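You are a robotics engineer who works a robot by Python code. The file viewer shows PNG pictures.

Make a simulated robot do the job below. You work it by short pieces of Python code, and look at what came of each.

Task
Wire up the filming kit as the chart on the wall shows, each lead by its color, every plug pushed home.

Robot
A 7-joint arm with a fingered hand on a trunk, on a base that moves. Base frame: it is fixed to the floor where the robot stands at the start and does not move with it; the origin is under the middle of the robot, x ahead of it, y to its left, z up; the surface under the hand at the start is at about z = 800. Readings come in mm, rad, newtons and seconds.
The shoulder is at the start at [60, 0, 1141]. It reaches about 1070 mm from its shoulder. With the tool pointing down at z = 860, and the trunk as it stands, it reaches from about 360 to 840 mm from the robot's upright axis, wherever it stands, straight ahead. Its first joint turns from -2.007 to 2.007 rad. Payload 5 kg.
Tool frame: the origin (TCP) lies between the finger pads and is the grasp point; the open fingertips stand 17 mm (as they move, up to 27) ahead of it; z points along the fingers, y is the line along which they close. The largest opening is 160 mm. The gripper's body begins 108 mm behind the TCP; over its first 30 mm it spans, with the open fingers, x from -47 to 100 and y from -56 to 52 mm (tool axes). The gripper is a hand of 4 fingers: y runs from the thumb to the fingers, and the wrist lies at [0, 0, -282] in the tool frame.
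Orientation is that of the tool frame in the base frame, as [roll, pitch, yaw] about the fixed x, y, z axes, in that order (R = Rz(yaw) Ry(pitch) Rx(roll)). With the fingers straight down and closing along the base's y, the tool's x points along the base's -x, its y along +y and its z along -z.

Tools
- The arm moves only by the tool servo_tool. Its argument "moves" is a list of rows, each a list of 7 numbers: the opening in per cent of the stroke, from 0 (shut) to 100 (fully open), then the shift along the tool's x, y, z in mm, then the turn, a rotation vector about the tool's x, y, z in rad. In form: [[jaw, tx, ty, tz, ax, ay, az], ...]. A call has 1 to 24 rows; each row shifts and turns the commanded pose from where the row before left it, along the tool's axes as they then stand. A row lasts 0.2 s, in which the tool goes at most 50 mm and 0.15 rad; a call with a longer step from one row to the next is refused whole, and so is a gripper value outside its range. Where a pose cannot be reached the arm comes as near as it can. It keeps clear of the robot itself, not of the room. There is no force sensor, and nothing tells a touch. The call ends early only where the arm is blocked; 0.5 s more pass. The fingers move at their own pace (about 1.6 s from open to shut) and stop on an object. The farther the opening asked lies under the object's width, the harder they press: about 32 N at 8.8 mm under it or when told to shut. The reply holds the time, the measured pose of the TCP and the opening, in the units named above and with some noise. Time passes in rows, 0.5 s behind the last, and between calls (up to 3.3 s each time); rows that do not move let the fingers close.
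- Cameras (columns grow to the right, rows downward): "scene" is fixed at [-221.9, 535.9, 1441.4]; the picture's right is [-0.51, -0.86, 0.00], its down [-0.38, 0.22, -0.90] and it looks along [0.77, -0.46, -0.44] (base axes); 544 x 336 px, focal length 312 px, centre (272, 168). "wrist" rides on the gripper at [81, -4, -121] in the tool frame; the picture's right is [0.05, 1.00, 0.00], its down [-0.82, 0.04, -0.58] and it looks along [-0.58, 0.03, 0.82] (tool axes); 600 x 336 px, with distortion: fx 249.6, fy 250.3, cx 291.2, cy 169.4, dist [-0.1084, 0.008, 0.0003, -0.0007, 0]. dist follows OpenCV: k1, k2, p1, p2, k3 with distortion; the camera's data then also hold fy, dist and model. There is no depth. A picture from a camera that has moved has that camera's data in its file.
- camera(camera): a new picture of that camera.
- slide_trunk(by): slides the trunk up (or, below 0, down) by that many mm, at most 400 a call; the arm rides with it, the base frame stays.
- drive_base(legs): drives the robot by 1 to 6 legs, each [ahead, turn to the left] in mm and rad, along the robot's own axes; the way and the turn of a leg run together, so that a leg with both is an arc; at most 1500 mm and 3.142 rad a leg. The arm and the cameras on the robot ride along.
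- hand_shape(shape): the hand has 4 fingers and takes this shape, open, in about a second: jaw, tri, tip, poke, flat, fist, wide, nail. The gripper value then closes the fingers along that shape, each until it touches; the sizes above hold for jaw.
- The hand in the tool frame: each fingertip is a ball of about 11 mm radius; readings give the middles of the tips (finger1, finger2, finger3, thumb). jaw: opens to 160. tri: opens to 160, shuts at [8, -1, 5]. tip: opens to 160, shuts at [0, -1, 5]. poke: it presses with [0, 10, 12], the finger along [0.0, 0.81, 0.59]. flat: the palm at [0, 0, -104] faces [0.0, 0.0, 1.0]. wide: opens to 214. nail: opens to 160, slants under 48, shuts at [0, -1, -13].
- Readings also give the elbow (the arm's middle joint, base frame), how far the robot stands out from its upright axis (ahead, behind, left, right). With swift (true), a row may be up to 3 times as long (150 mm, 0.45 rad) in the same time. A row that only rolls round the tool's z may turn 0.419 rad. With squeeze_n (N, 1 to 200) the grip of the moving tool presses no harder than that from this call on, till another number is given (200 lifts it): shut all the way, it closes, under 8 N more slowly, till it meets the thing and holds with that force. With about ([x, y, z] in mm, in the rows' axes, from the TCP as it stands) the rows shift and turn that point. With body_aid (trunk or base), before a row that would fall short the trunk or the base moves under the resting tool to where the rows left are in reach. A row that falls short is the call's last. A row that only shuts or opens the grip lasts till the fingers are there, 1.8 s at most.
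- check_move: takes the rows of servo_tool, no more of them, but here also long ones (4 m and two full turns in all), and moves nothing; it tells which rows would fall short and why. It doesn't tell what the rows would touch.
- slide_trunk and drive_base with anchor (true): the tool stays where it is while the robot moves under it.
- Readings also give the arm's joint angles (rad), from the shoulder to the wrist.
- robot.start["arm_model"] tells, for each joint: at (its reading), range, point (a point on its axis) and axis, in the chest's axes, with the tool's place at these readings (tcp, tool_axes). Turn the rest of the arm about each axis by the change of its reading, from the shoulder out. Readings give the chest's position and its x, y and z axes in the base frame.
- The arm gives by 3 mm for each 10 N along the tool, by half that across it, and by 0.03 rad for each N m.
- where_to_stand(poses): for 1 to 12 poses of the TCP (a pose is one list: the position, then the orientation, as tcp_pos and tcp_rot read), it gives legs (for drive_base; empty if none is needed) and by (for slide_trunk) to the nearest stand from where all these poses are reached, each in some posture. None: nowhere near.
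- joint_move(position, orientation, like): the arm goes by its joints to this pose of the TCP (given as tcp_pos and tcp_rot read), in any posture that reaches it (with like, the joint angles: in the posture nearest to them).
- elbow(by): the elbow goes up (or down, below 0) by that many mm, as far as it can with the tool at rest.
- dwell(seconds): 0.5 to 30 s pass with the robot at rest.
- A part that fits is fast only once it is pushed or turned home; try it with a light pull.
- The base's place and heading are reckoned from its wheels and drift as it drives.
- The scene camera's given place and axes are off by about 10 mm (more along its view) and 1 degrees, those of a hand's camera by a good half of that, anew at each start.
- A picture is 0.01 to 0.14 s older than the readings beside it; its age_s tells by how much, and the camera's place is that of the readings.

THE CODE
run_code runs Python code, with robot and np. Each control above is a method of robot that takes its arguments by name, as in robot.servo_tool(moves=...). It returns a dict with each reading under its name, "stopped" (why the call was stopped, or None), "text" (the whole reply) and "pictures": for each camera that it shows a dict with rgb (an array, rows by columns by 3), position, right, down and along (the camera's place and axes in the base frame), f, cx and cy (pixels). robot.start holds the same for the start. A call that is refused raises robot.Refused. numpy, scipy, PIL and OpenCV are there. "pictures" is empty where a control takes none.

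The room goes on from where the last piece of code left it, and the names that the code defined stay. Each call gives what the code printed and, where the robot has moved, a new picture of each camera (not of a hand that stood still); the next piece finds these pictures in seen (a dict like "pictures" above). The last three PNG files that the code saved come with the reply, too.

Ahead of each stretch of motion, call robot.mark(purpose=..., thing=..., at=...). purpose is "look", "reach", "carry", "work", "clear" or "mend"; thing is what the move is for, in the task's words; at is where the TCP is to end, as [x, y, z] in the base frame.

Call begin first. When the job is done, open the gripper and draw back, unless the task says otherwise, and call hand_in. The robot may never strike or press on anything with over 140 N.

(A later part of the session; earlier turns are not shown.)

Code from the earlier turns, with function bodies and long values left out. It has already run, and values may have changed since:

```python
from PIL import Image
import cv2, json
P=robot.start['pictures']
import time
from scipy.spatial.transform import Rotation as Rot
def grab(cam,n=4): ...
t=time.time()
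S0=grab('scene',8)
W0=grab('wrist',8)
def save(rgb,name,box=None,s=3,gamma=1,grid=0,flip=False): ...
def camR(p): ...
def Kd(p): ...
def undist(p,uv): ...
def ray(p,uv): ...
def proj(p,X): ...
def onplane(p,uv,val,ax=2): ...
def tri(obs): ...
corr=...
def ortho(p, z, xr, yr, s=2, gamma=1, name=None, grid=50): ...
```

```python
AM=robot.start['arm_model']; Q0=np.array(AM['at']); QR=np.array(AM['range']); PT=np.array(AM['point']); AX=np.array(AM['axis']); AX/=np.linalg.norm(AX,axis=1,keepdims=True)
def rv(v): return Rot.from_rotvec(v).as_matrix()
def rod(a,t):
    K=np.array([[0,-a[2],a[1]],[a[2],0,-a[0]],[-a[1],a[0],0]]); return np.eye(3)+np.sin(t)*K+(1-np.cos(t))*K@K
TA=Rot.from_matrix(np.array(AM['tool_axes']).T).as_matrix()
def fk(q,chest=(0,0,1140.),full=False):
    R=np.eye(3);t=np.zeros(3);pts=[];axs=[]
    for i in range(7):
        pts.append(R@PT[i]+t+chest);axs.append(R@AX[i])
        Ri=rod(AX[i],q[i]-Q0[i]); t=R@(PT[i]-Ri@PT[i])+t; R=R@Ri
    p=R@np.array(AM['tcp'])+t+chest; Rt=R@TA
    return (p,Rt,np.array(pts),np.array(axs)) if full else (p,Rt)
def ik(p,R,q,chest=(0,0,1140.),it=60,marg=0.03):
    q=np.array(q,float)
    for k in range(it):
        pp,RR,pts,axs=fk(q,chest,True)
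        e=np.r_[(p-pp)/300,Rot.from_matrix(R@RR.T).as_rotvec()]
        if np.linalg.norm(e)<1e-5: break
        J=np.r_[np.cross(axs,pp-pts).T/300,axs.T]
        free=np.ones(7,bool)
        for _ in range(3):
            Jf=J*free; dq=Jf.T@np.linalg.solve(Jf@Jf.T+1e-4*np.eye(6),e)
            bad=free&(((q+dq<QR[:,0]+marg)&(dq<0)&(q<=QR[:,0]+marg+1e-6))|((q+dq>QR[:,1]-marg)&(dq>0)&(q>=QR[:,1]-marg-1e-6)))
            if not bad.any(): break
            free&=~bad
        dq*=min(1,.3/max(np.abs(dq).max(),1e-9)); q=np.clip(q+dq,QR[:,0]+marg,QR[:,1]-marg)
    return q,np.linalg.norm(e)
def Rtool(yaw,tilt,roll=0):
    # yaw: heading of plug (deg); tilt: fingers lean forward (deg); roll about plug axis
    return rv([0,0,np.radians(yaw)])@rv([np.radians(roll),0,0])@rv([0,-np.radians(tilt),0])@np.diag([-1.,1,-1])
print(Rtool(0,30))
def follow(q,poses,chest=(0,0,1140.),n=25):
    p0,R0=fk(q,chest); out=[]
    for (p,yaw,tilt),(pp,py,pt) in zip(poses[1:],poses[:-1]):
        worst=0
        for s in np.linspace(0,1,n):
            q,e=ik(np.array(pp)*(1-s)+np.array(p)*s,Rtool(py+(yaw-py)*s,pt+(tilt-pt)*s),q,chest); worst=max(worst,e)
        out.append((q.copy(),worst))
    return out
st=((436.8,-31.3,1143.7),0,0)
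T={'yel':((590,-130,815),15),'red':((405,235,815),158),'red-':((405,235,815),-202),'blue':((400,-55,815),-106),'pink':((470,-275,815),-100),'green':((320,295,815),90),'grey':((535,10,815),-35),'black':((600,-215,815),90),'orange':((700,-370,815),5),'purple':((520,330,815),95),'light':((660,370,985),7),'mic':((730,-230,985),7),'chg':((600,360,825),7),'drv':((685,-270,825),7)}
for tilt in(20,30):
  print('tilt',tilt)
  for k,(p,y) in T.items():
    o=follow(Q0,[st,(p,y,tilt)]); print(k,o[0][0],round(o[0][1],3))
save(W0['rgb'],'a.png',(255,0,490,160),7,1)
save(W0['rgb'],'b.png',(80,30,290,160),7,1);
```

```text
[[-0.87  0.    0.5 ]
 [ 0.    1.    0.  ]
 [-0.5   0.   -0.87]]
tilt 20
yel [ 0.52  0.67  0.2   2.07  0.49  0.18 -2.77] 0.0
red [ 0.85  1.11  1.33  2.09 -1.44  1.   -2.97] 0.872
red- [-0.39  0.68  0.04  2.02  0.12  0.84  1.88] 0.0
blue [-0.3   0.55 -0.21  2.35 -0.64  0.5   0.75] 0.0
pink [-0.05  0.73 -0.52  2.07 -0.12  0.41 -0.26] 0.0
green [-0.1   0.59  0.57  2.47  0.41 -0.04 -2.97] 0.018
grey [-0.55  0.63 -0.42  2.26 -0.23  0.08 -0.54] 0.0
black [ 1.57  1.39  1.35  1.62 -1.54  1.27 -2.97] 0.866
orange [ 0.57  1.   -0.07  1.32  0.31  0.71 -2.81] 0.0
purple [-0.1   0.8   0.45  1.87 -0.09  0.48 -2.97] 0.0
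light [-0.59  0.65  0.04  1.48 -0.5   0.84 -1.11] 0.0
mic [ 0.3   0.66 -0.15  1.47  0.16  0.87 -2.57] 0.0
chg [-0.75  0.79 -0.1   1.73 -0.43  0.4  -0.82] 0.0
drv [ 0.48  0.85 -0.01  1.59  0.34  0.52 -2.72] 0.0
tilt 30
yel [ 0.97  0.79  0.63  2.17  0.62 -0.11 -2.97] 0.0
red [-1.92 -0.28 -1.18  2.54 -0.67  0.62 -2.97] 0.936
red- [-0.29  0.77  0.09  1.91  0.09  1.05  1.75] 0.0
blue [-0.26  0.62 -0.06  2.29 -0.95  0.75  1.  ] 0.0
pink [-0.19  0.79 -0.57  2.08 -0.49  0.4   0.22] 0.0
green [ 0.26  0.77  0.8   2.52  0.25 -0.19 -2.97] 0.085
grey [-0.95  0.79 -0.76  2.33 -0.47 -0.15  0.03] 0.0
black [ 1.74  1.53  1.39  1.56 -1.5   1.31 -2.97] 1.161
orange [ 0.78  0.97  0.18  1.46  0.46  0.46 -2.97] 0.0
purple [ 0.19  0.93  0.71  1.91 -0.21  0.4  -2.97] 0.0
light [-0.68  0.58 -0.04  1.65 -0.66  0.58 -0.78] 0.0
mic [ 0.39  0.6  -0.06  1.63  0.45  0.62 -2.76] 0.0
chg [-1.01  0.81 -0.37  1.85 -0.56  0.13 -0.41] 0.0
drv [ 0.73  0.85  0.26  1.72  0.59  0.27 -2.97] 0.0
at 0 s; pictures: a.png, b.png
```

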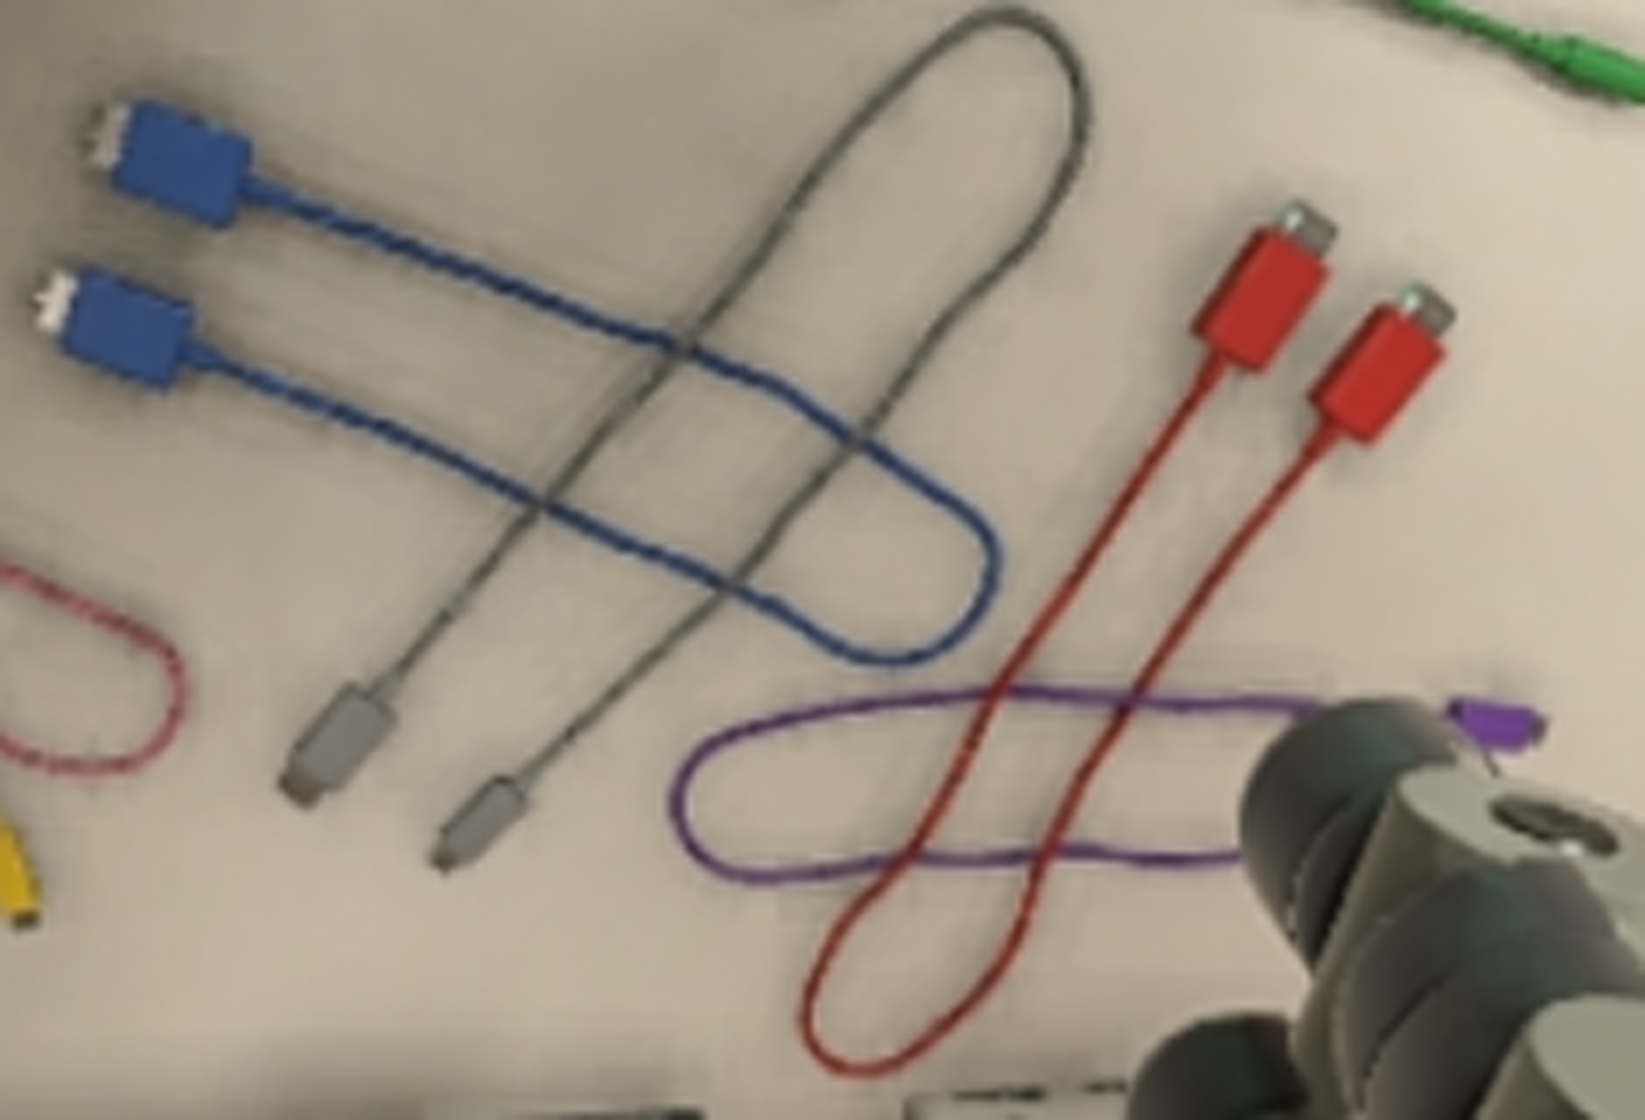

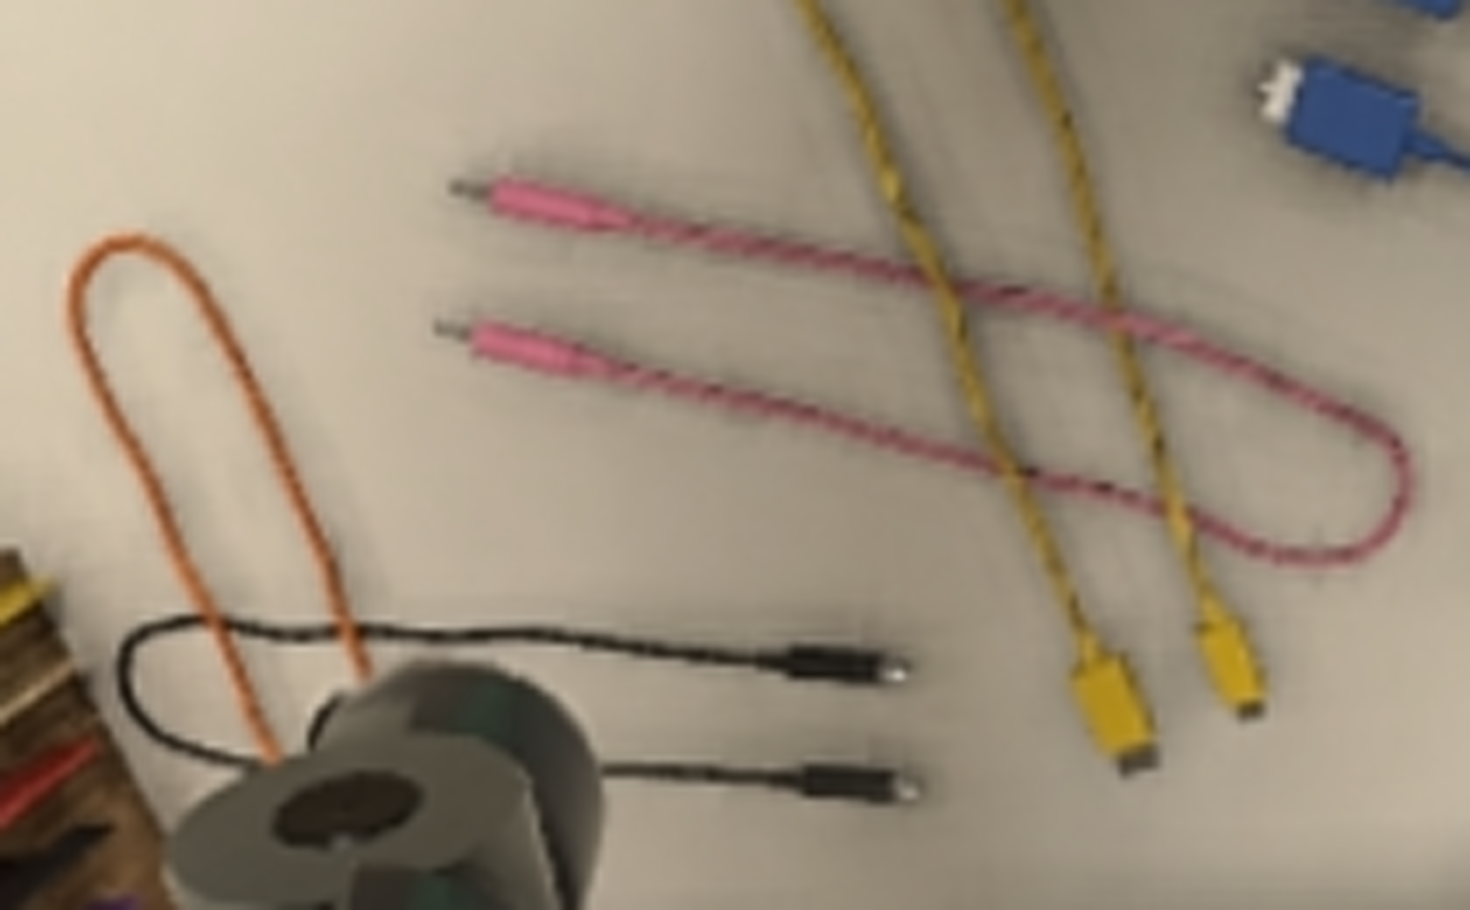

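```python
class St: pass
C=St(); C.p=np.array([436.3,-31.9,1144.1]); C.yaw=0.;C.tilt=0.;C.roll=0.;C.jaw=100.
LOG=[]
def rpy(r): return Rot.from_euler('xyz',r).as_matrix()
def pose_vec(): return np.r_[C.p,C.yaw,C.tilt,C.roll,C.jaw]
def mkrows(vs,v0=None):
    rows=[];a=pose_vec() if v0 is None else v0
    for b in vs:
        Ra=Rtool(*a[3:6]);Rb=Rtool(*b[3:6])
        rows.append([float(b[6])]+[float(x) for x in Ra.T@(b[:3]-a[:3])]+[float(x) for x in Rot.from_matrix(Ra.T@Rb).as_rotvec()]); a=b
    return rows
def plan(wps,step=42,astep=0.13,rnd=0,ease=True):
    # wps: list of full vectors; returns sampled vectors along a rounded path
    pts=[pose_vec()]+[np.array(w,float) for w in wps]
    def dist(a,b): return max(np.linalg.norm(b[:3]-a[:3])/step,Rot.from_matrix(Rtool(*a[3:6]).T@Rtool(*b[3:6])).magnitude()/astep,1e-6)
    fine=[pts[0]]
    for i in range(1,len(pts)):
        a,b=fine[-1],pts[i]
        if rnd and i<len(pts)-1:
            c=pts[i+1]; l1=np.linalg.norm(b[:3]-pts[i-1][:3]);l2=np.linalg.norm(c[:3]-b[:3])
            r1=min(.45,rnd/max(l1,1e-6));r2=min(.45,rnd/max(l2,1e-6))
            b1=b+(pts[i-1]-b)*r1;b2=b+(c-b)*r2
            fine+=[a+(b1-a)*s for s in np.linspace(0,1,30)[1:]]
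            fine+=[(1-s)**2*b1+2*s*(1-s)*b+s*s*b2 for s in np.linspace(0,1,12)[1:]]
        else: fine+=[a+(b-a)*s for s in np.linspace(0,1,30)[1:]]
    fine=np.array(fine); S=np.r_[0,np.cumsum([dist(a,b) for a,b in zip(fine[:-1],fine[1:])])]
    L=S[-1]
    if ease and L>1.5:
        n=int(np.ceil(L+1)); w=np.ones(n); w[0]=w[-1]=.5
    else: n=max(1,int(np.ceil(L-1e-6))); w=np.ones(n)
    ss=np.cumsum(w)/w.sum()*L
    return [np.array([np.interp(s,S,fine[:,j]) for j in range(7)]) for s in ss]
def W(p=None,yaw=None,tilt=None,roll=None,jaw=None,base=None):
    v=(pose_vec() if base is None else np.array(base,float)).copy()
    if p is not None: v[:3]=p
    for i,x in zip((3,4,5,6),(yaw,tilt,roll,jaw)):
        if x is not None: v[i]=x
    return v
def setC(v): C.p=np.array(v[:3]);C.yaw,C.tilt,C.roll,C.jaw=[float(x) for x in v[3:7]]
def report(r):
    R=rpy(r['tcp_rot']);e=Rot.from_matrix(R@Rtool(C.yaw,C.tilt,C.roll).T).as_rotvec()
    print('t',r['clock'],'tcp',r['tcp_pos'],'err',np.array(r['tcp_pos'])-C.p,'roterr(mrad)',np.round(e*1000),'w',r['gripper_width'],'stop',r['stopped'])
def run(vs,quiet=False,**kw):
    global last
    for i in range(0,len(vs),24):
        ch=vs[i:i+24]; r=robot.servo_tool(moves=mkrows(ch),**kw); setC(ch[-1]); last=r
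        LOG.append((pose_vec(),{k:v for k,v in r.items() if k!='pictures'}))
        if r['stopped']: print('STOPPED',r['text']); report(r); raise RuntimeError('stopped')
    if not quiet: report(r)
    return r
def chk(vs):
    vs=list(vs)
    if len(vs)>24: vs=[vs[int(round(i))] for i in np.linspace(0,len(vs)-1,24)]
    r=robot.check_move(moves=mkrows(vs)); print(r['text']); return r
vs=plan([W((490,0,930),7,28,0,20)])
chk(vs)
robot.mark(purpose='look',thing='socket labels of the mixer and charger',at=[490,0,930])
r=robot.hand_shape(shape='nail'); print(r['text'])
r=run(vs); print(r['text']); print(r['pictures'].keys())
```

```text
every row is in reach
fingertips at the last pose, as now bent (base frame): [[456.0, 87.0, 911.0], [482.0, 90.0, 925.0], [509.0, 93.0, 939.0], [503.0, -91.0, 928.0]]
clock: 0.9
tcp_pos: [436.8, -31.3, 1143.7]
tcp_rot: [3.141, 0.001, -3.141]
gripper_width: 160.0
shape: nail
fingertips: [[30.0, 124.2, -13.5], [-0.8, 90.1, 7.5], [-29.6, 123.4, -14.0], [-0.3, -92.9, 4.1]]
joint angles: [-0.091, -0.113, -0.162, 2.047, -0.429, 1.429, -2.044]
elbow: [55.1, -5.4, 1530.3]
trunk travel left (down, up): [-750.0, 240.0]
robot x, y, heading: [-5.2, 2.2, -0.0]
stands out: [498.0, 302.0, 345.0, 345.0]
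chest position: [0.4, 0.8, 1140.7]
chest axes: [[1.0, 0.0, 0.0], [0.0, 1.0, -0.0001], [0.0, 0.0001, 1.0]]
t 4.3 tcp [486.8, 1.7, 931.8] err [-3.2  1.7  1.8] roterr(mrad) [-1.  1. -3.] w 33.8 stop None
clock: 4.3
tcp_pos: [486.8, 1.7, 931.8]
tcp_rot: [-3.141, 0.488, -3.022]
gripper_width: 33.8
shape: nail
fingertips: [[30.5, 119.5, -11.8], [-0.5, 24.3, -14.2], [-29.6, 120.7, -10.8], [0.4, -28.3, -14.5]]
joint angles: [0.632, 0.169, 0.6, 2.559, 0.309, -0.045, -2.04]
elbow: [153.5, -38.7, 1516.0]
joints allow a turn about the tool's z of: [6.109, -2.618]
trunk travel left (down, up): [-750.0, 240.0]
robot x, y, heading: [-5.2, 2.2, -0.0]
stands out: [511.0, 302.0, 345.0, 345.0]
chest position: [0.1, 1.3, 1140.7]
chest axes: [[1.0, 0.0, 0.0003], [0.0, 1.0, -0.0006], [-0.0003, 0.0006, 1.0]]
dict_keys([])
at 4 s; pictures: scene, wrist
```

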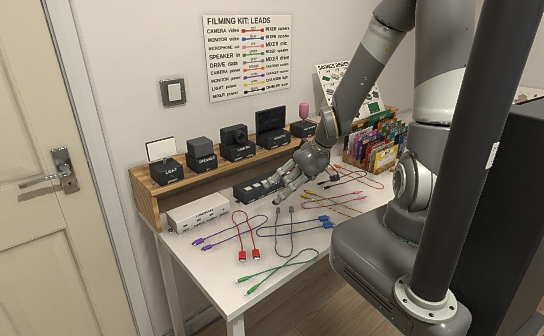

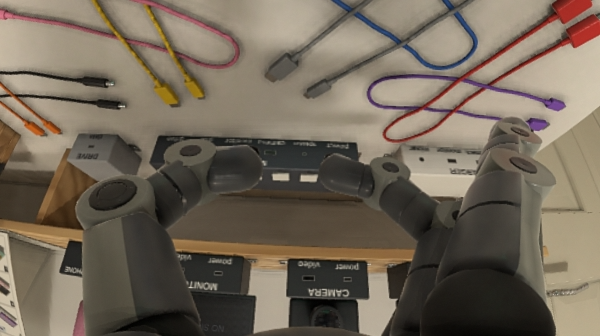

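```python
def grab(cam='wrist',n=4):
    rs=[robot.camera(camera=cam) for i in range(n)]
    p=dict(rs[-1]['pictures'][cam])
    p['all']=np.array([r['pictures'][cam]['rgb'] for r in rs])
    p['rgb']=p['all'].astype(np.float32).mean(0)
    p['cmd']=pose_vec(); p['rd']={k:v for k,v in last.items() if k!='pictures'}
    return p
W1=grab('wrist',6);S1=grab('scene',4)
print(W1['position'],W1['along'],seen['wrist']['position'],W1['all'].std(0).mean())
save(W1['rgb'],'a.png',(140,115,400,215),6,.6,flip=True)
save(W1['rgb'],'b.png',None,3,.7,flip=True)
save(S1['rgb'],'c.png',(220,110,380,230),8,.7);
```

```text
[ 360.8  -17.8 1000.3] [ 0.88  0.14 -0.45] [ 360.8  -17.8 1000.3] 3.7647525684736896
at 4 s; pictures: a.png, b.png, c.png
```

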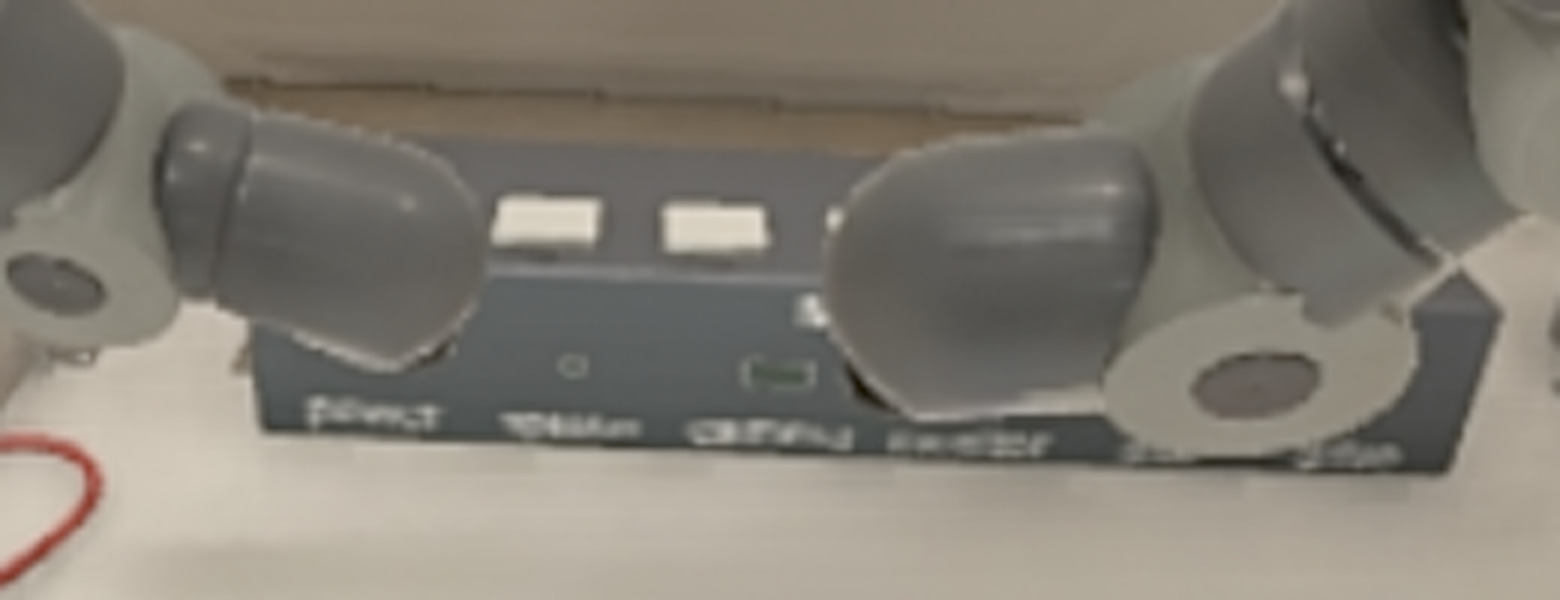

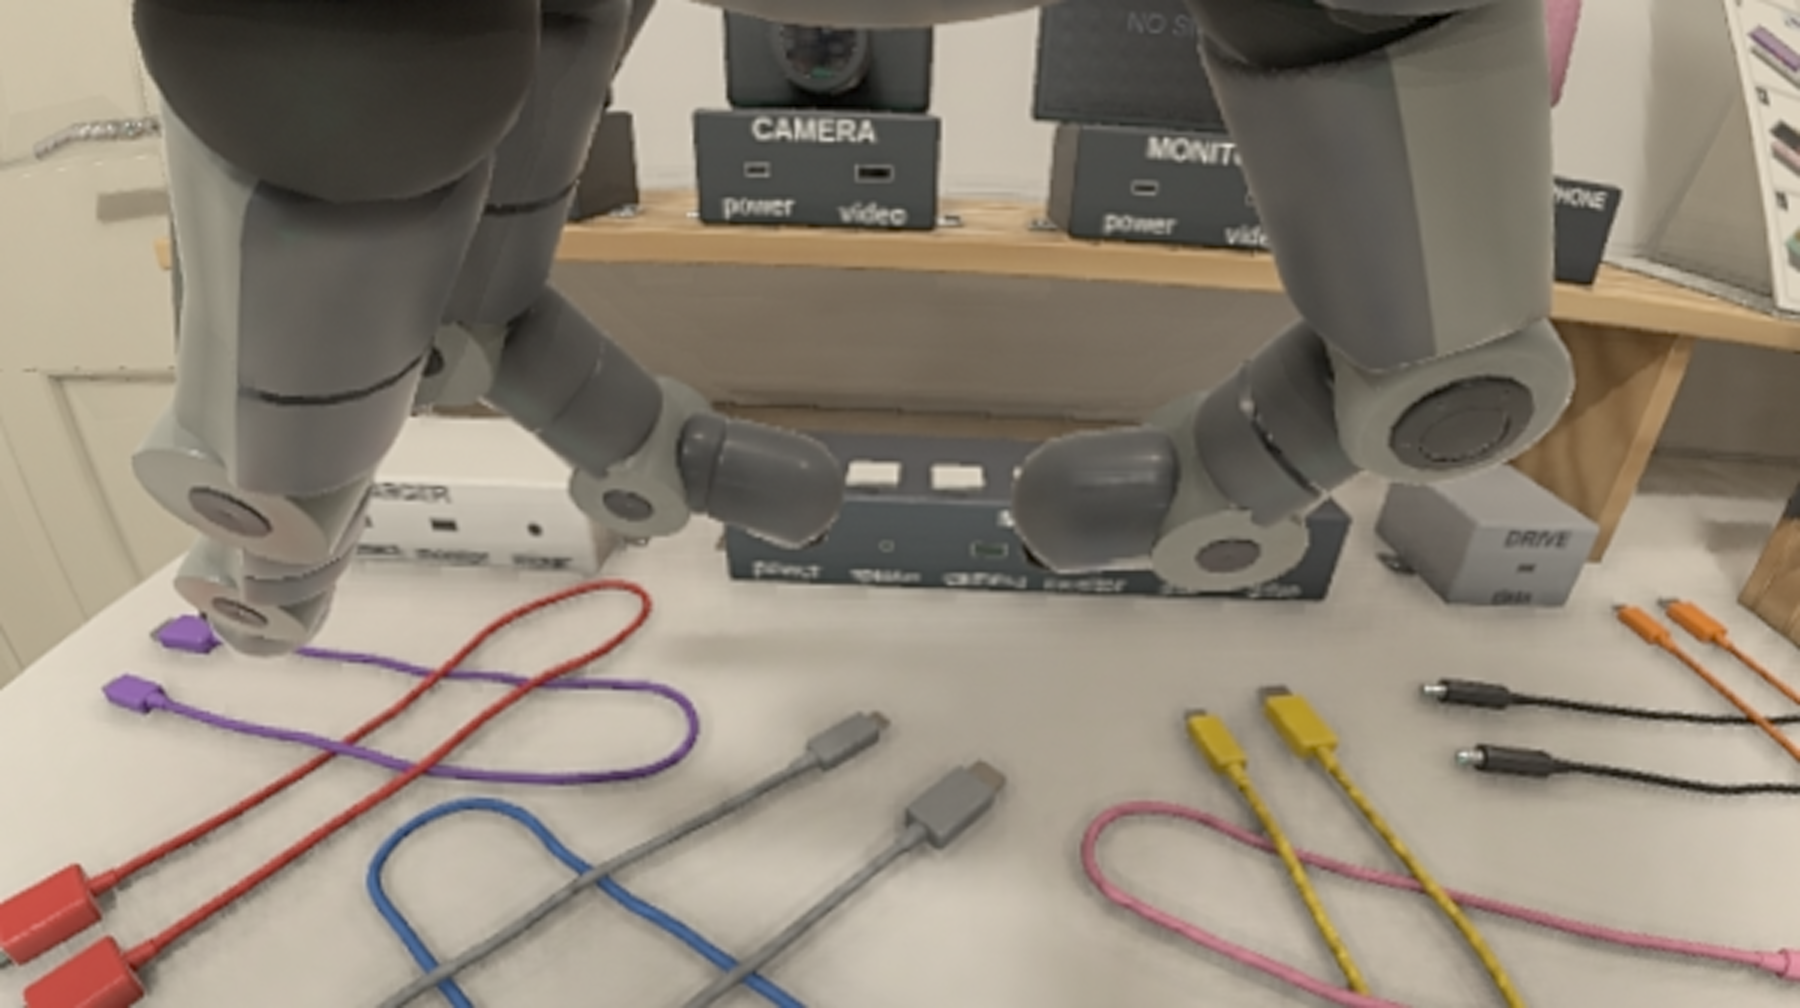

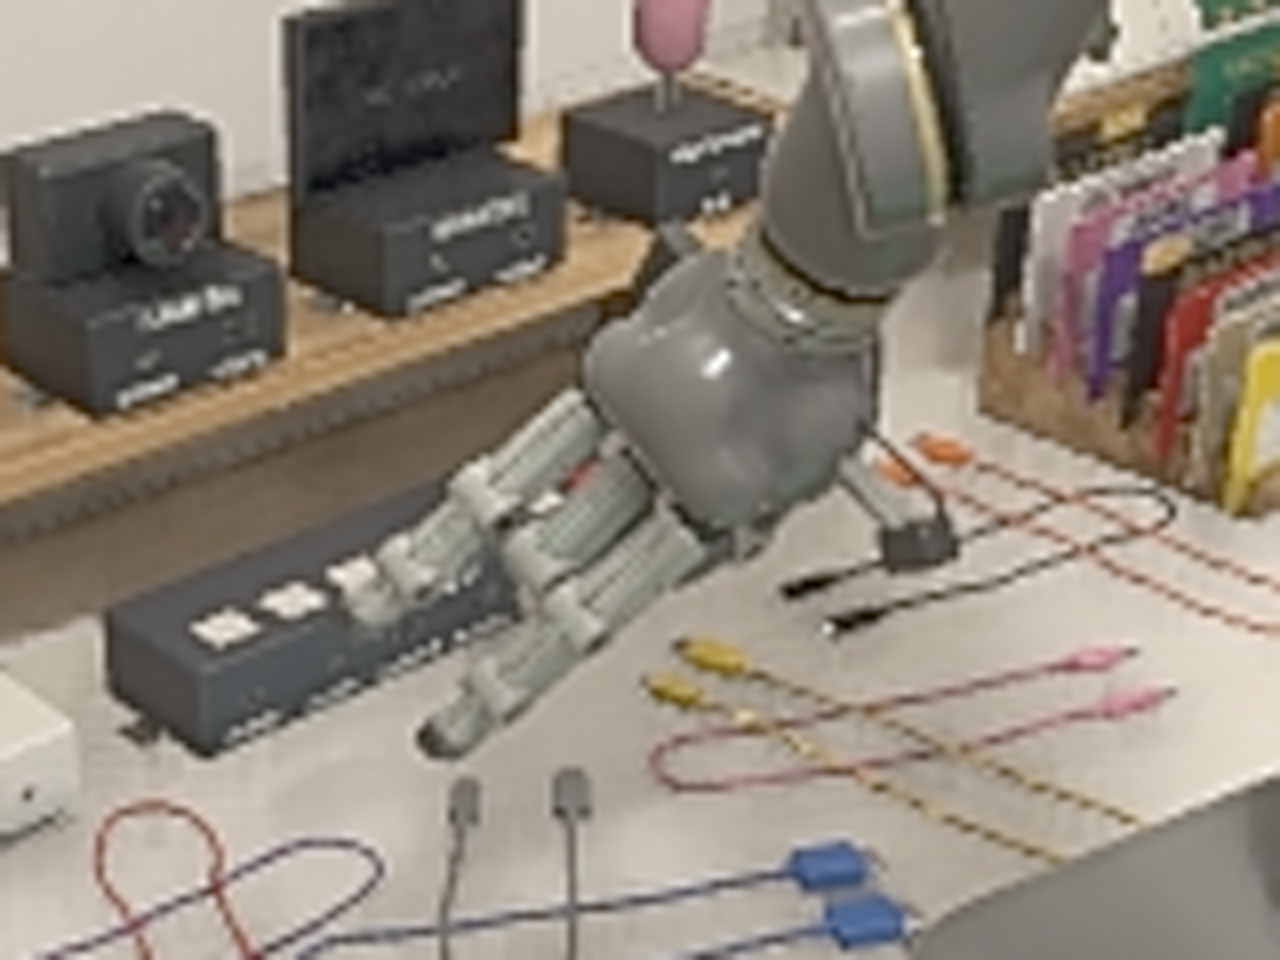

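```python
W0['rd']={k:v for k,v in robot.start.items() if k!='pictures'}
np.set_printoptions(precision=3)
for w in (W0,W1):
    R=rpy(w['rd']['tcp_rot']);p=np.array(w['rd']['tcp_pos'])
    print(R.T@(w['position']-p),(R.T@camR(w)).T.ravel())
    q=w['rd']['joint angles'];pp,RR=fk(q,w['rd']['chest position']);print('fk',pp,RR.T@(w['position']-pp),Rot.from_matrix(RR@R.T).as_rotvec()*1000)
np.set_printoptions(precision=2)
save(W1['rgb'],'a.png',(130,0,400,145),6,.8,10)
save(W1['rgb'],'b.png',(130,125,400,310),6,.6,10)
save(W0['rgb'],'c.png',(180,60,400,215),7,.7,10);
```

```text
[  81.781   -5.279 -121.885] [ 0.051  0.999 -0.    -0.816  0.042 -0.577 -0.576  0.03   0.817]
fk [ 436.564  -30.856 1144.609] [  81.731   -5.785 -120.848] [-0.668  1.519  0.242]
[  80.435   -4.399 -120.247] [ 0.052  0.999 -0.    -0.815  0.042 -0.578 -0.577  0.03   0.816]
fk [487.629   1.581 930.758] [  80.859   -4.305 -121.411] [ 0.278  1.718 -1.211]
at 4 s; pictures: a.png, b.png, c.png
```

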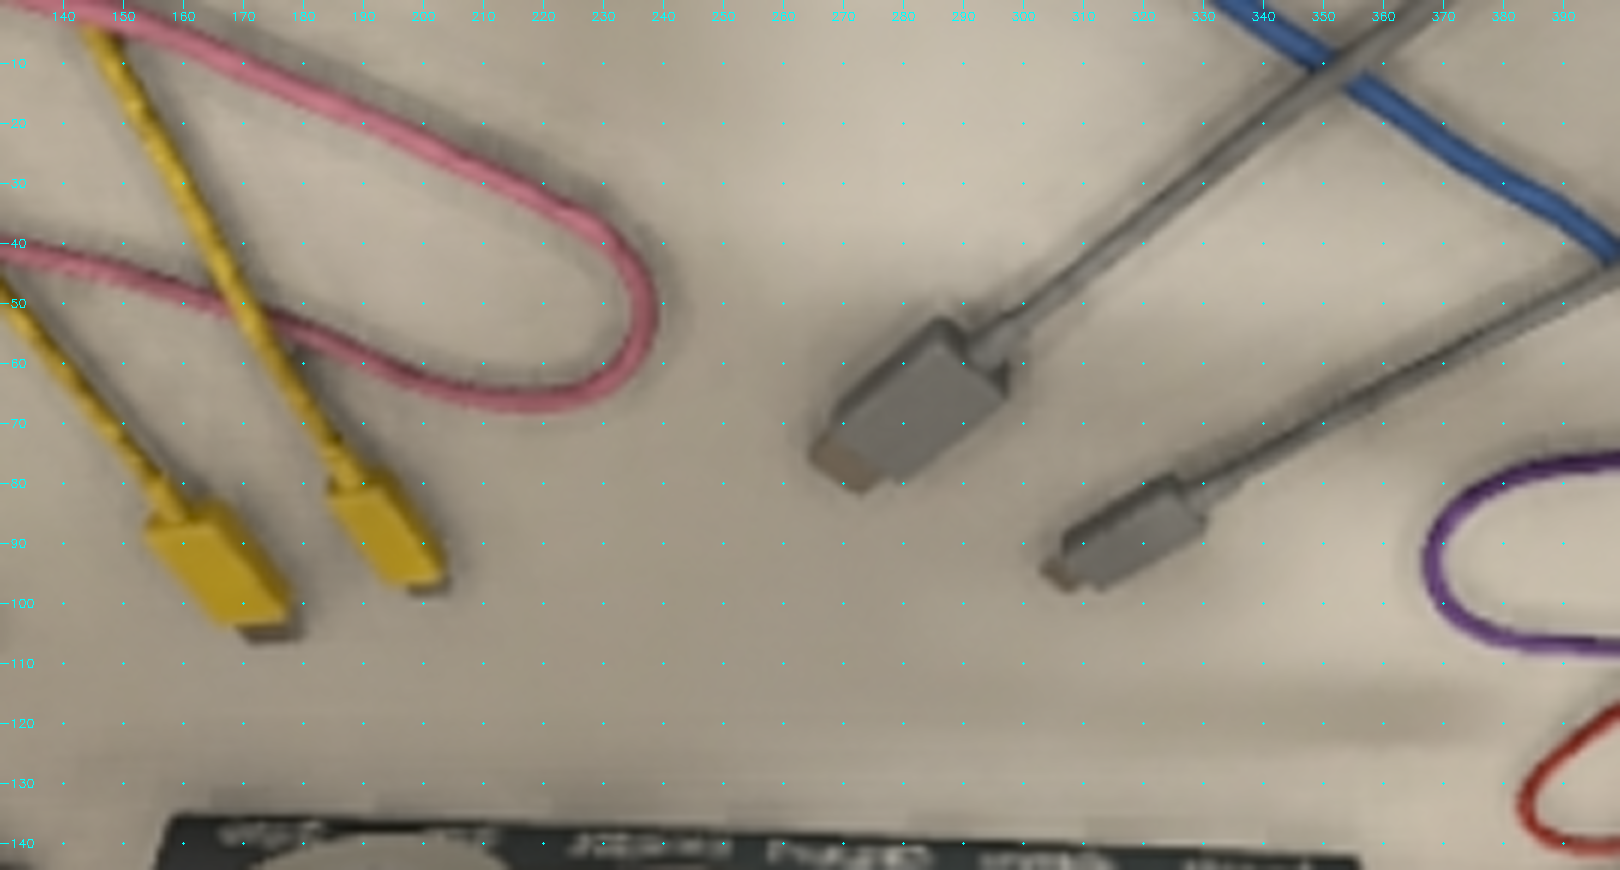

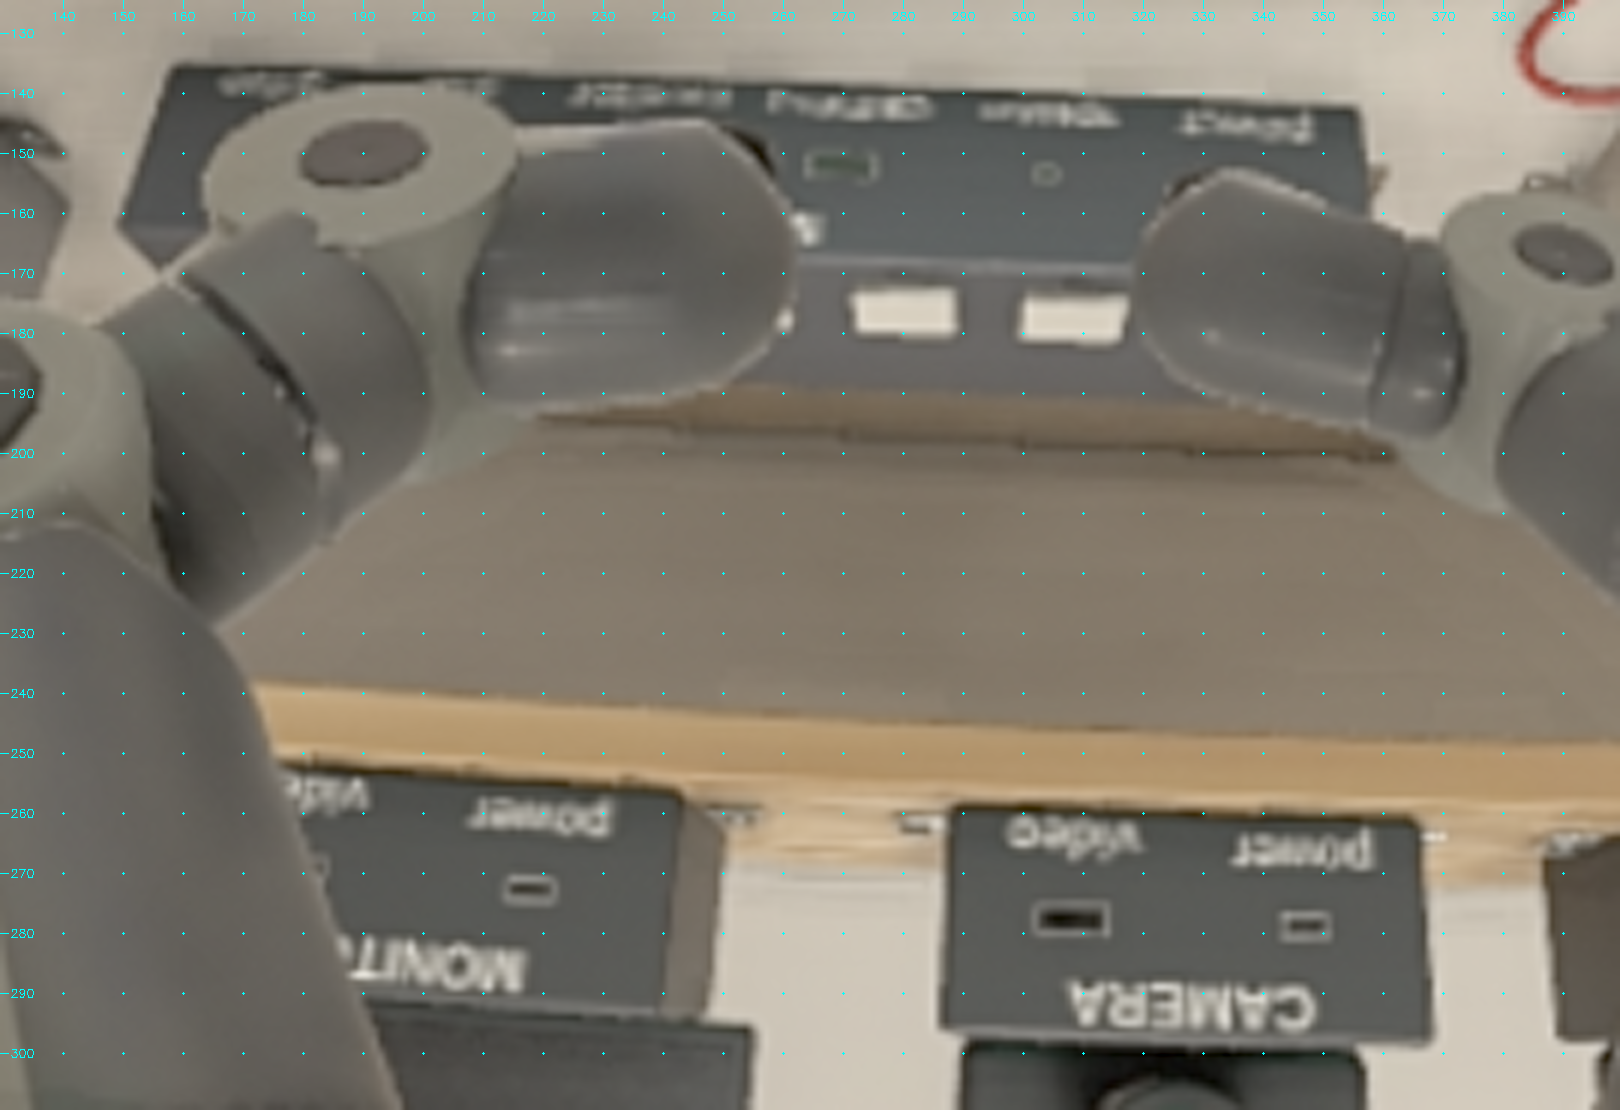

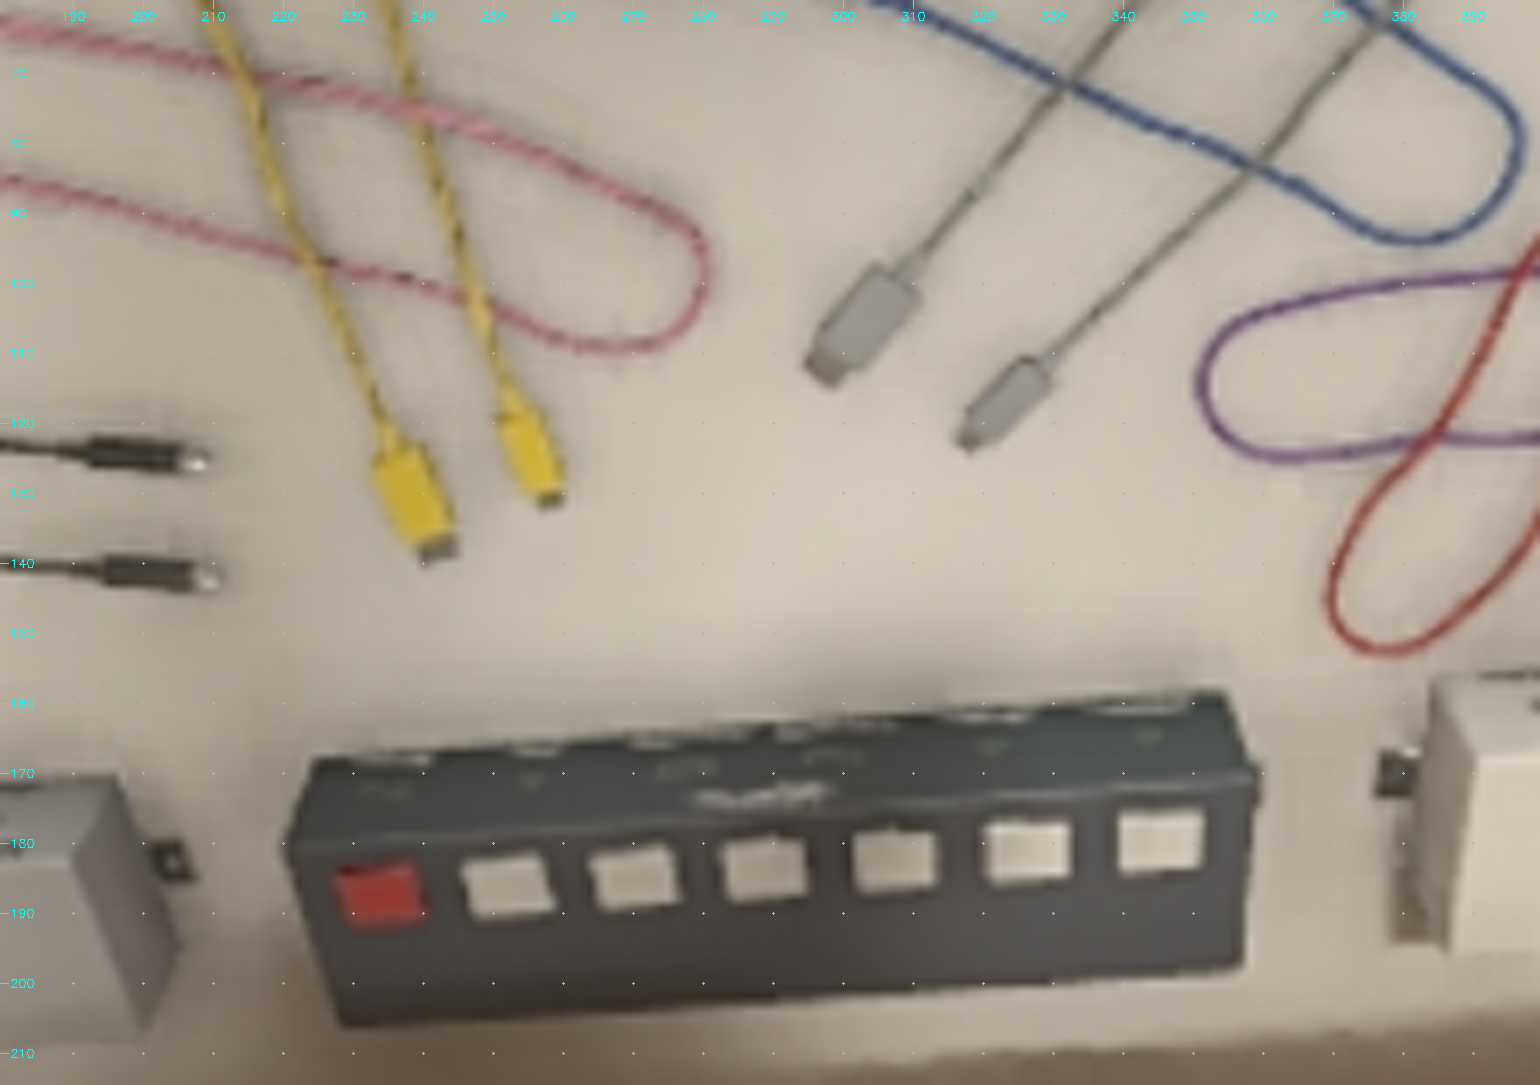

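```python
def px(X,Y,box,s): return (box[0]+X/s-.5,box[1]+Y/s-.5)
a1=lambda X,Y:px(X,Y,(130,0),6); b1=lambda X,Y:px(X,Y,(130,125),6); c0=lambda X,Y:px(X,Y,(180,60),7); d0=lambda X,Y:px(X,Y,(150,140),6)
corr={'mixFLb':(c0(1226,690),b1(1358,106)),'mixFRb':(c0(315,760),b1(170,64)),'mixFRt':(c0(287,845),b1(118,230)),
'b2':(c0(1028,852),b1(1075,320)),'b3':(c0(896,861),b1(904,314)),'mixspk':(c0(993,746),b1(1046,174)),'mixcam':(c0(832,756),b1(840,166)),
'camvid':(d0(1123,604),b1(1071,919)),'campow':(d0(1297,593),b1(1305,926)),'monpow':(d0(714,627),b1(529,889)),
'camFLb':(d0(1372,529),b1(1422,820)),'camFRb':(d0(1020,550),b1(948,803)),'camFLt':(d0(1407,650),b1(1434,1044)),'camFRt':(d0(1031,682),b1(940,1028)),'monFLb':(d0(820,565),b1(683,790)),
'yAtip':(c0(439,560),a1(272,641)),'yCtip':(c0(551,506),a1(429,594)),'gAtip':(c0(818,376),a1(835,478)),'gCtip':(c0(964,446),a1(1056,583)),'pinkx':(c0(482,303),a1(255,317)),'bluex':(c0(1068,90),a1(1332,77))}
for k,(a,b) in corr.items(): print(k,*tri([(W0,a),(W1,b)]))
# fingertip balls projected
def tool_cam(w):
    R=rpy(w['rd']['tcp_rot']); d=dict(w); M=R.T@camR(w)
    d['right'],d['down'],d['along']=M.T; d['position']=np.array([81.1,-4.6,-121.]); return d
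def circ(tc,c,r,n=60):
    d=c-tc['position'];L=np.linalg.norm(d);d=d/L;u=np.cross(d,[0,1,0]);u/=np.linalg.norm(u);v=np.cross(d,u)
    t=np.linspace(0,2*np.pi,n)[:,None]; cc=c-d*r*r/L; rr=r*np.sqrt(1-r*r/L/L)
    return proj(tc,cc+rr*(np.cos(t)*u+np.sin(t)*v))
def draw(im,uv,box,s,col=(255,0,0),closed=False,th=1):
    pts=((np.array(uv)-np.array(box[:2])+.5)*s-.5)
    cv2.polylines(im,[np.round(pts*16).astype(np.int32)],closed,col,th,cv2.LINE_AA,4)
ims=[]
for w in (W0,W1):
    tc=tool_cam(w);box=(100,90,560,230);im=save(w['rgb'],None,box,3.5,.7)
    for c,r in zip(w['rd']['fingertips'],(11,11,11,13)): draw(im,circ(tc,np.array(c),r),box,3.5)
    ims.append(im)
Image.fromarray(np.vstack(ims)).save('a.png')
```

```text
mixFLb [645.54 120.28 800.62] [array([-0.1,  0. ]), array([ 0.1, -0. ])]
mixFRb [ 691.83 -172.49  795.46] [array([0.4, 0.2]), array([-0.6, -0.3])]
mixFRt [ 689.38 -170.77  843.97] [array([0.2, 0.1]), array([-0.4, -0.2])]
b2 [674.48  55.28 850.96] [array([ 0.3, -0. ]), array([-0.4, -0.1])]
b3 [680.04  15.49 850.88] [array([0.2, 0. ]), array([-0.2, -0.1])]
mixspk [655.3   44.57 823.45] [array([0.1, 0. ]), array([-0.1, -0. ])]
mixcam [661.77  -3.77 823.26] [array([0.5, 0.1]), array([-0.7, -0.1])]
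camvid [704.12  61.93 981.79] [array([-0.2,  0. ]), array([ 0.3, -0. ])]
campow [696.66 113.02 982.63] [array([-0.1,  0. ]), array([ 0.1, -0. ])]
monpow [723.16 -57.76 979.62] [array([0.2, 0. ]), array([-0.3, -0.1])]
camFLb [694.03 141.78 959.48] [array([-0.,  0.]), array([ 0., -0.])]
camFRb [709.44  34.37 957.45] [array([-0.1,  0. ]), array([ 0.1, -0. ])]
camFLt [ 690.99  138.53 1007.09] [array([ 0.3, -0. ]), array([-0.3, -0.1])]
camFRt [ 711.15   33.95 1004.78] [array([0.1, 0. ]), array([-0.2, -0.1])]
monFLb [720.73 -26.07 956.3 ] [array([0.4, 0. ]), array([-0.5, -0.1])]
yAtip [ 611.33 -125.88  801.79] [array([0.2, 0.1]), array([-0.4, -0.2])]
yCtip [591.75 -91.35 801.82] [array([0.4, 0.2]), array([-0.7, -0.3])]
gAtip [544.99 -15.73 806.45] [array([0.3, 0.1]), array([-0.5, -0.1])]
gCtip [564.67  27.2  804.71] [array([0.1, 0. ]), array([-0.2, -0. ])]
pinkx [ 529.87 -109.98  801.85] [array([0. , 0.1]), array([-0.1, -0. ])]
bluex [463.65  43.25 803.55] [array([-0.1,  0.1]), array([ 0.3, -0. ])]
at 4 s; pictures: a.png
```

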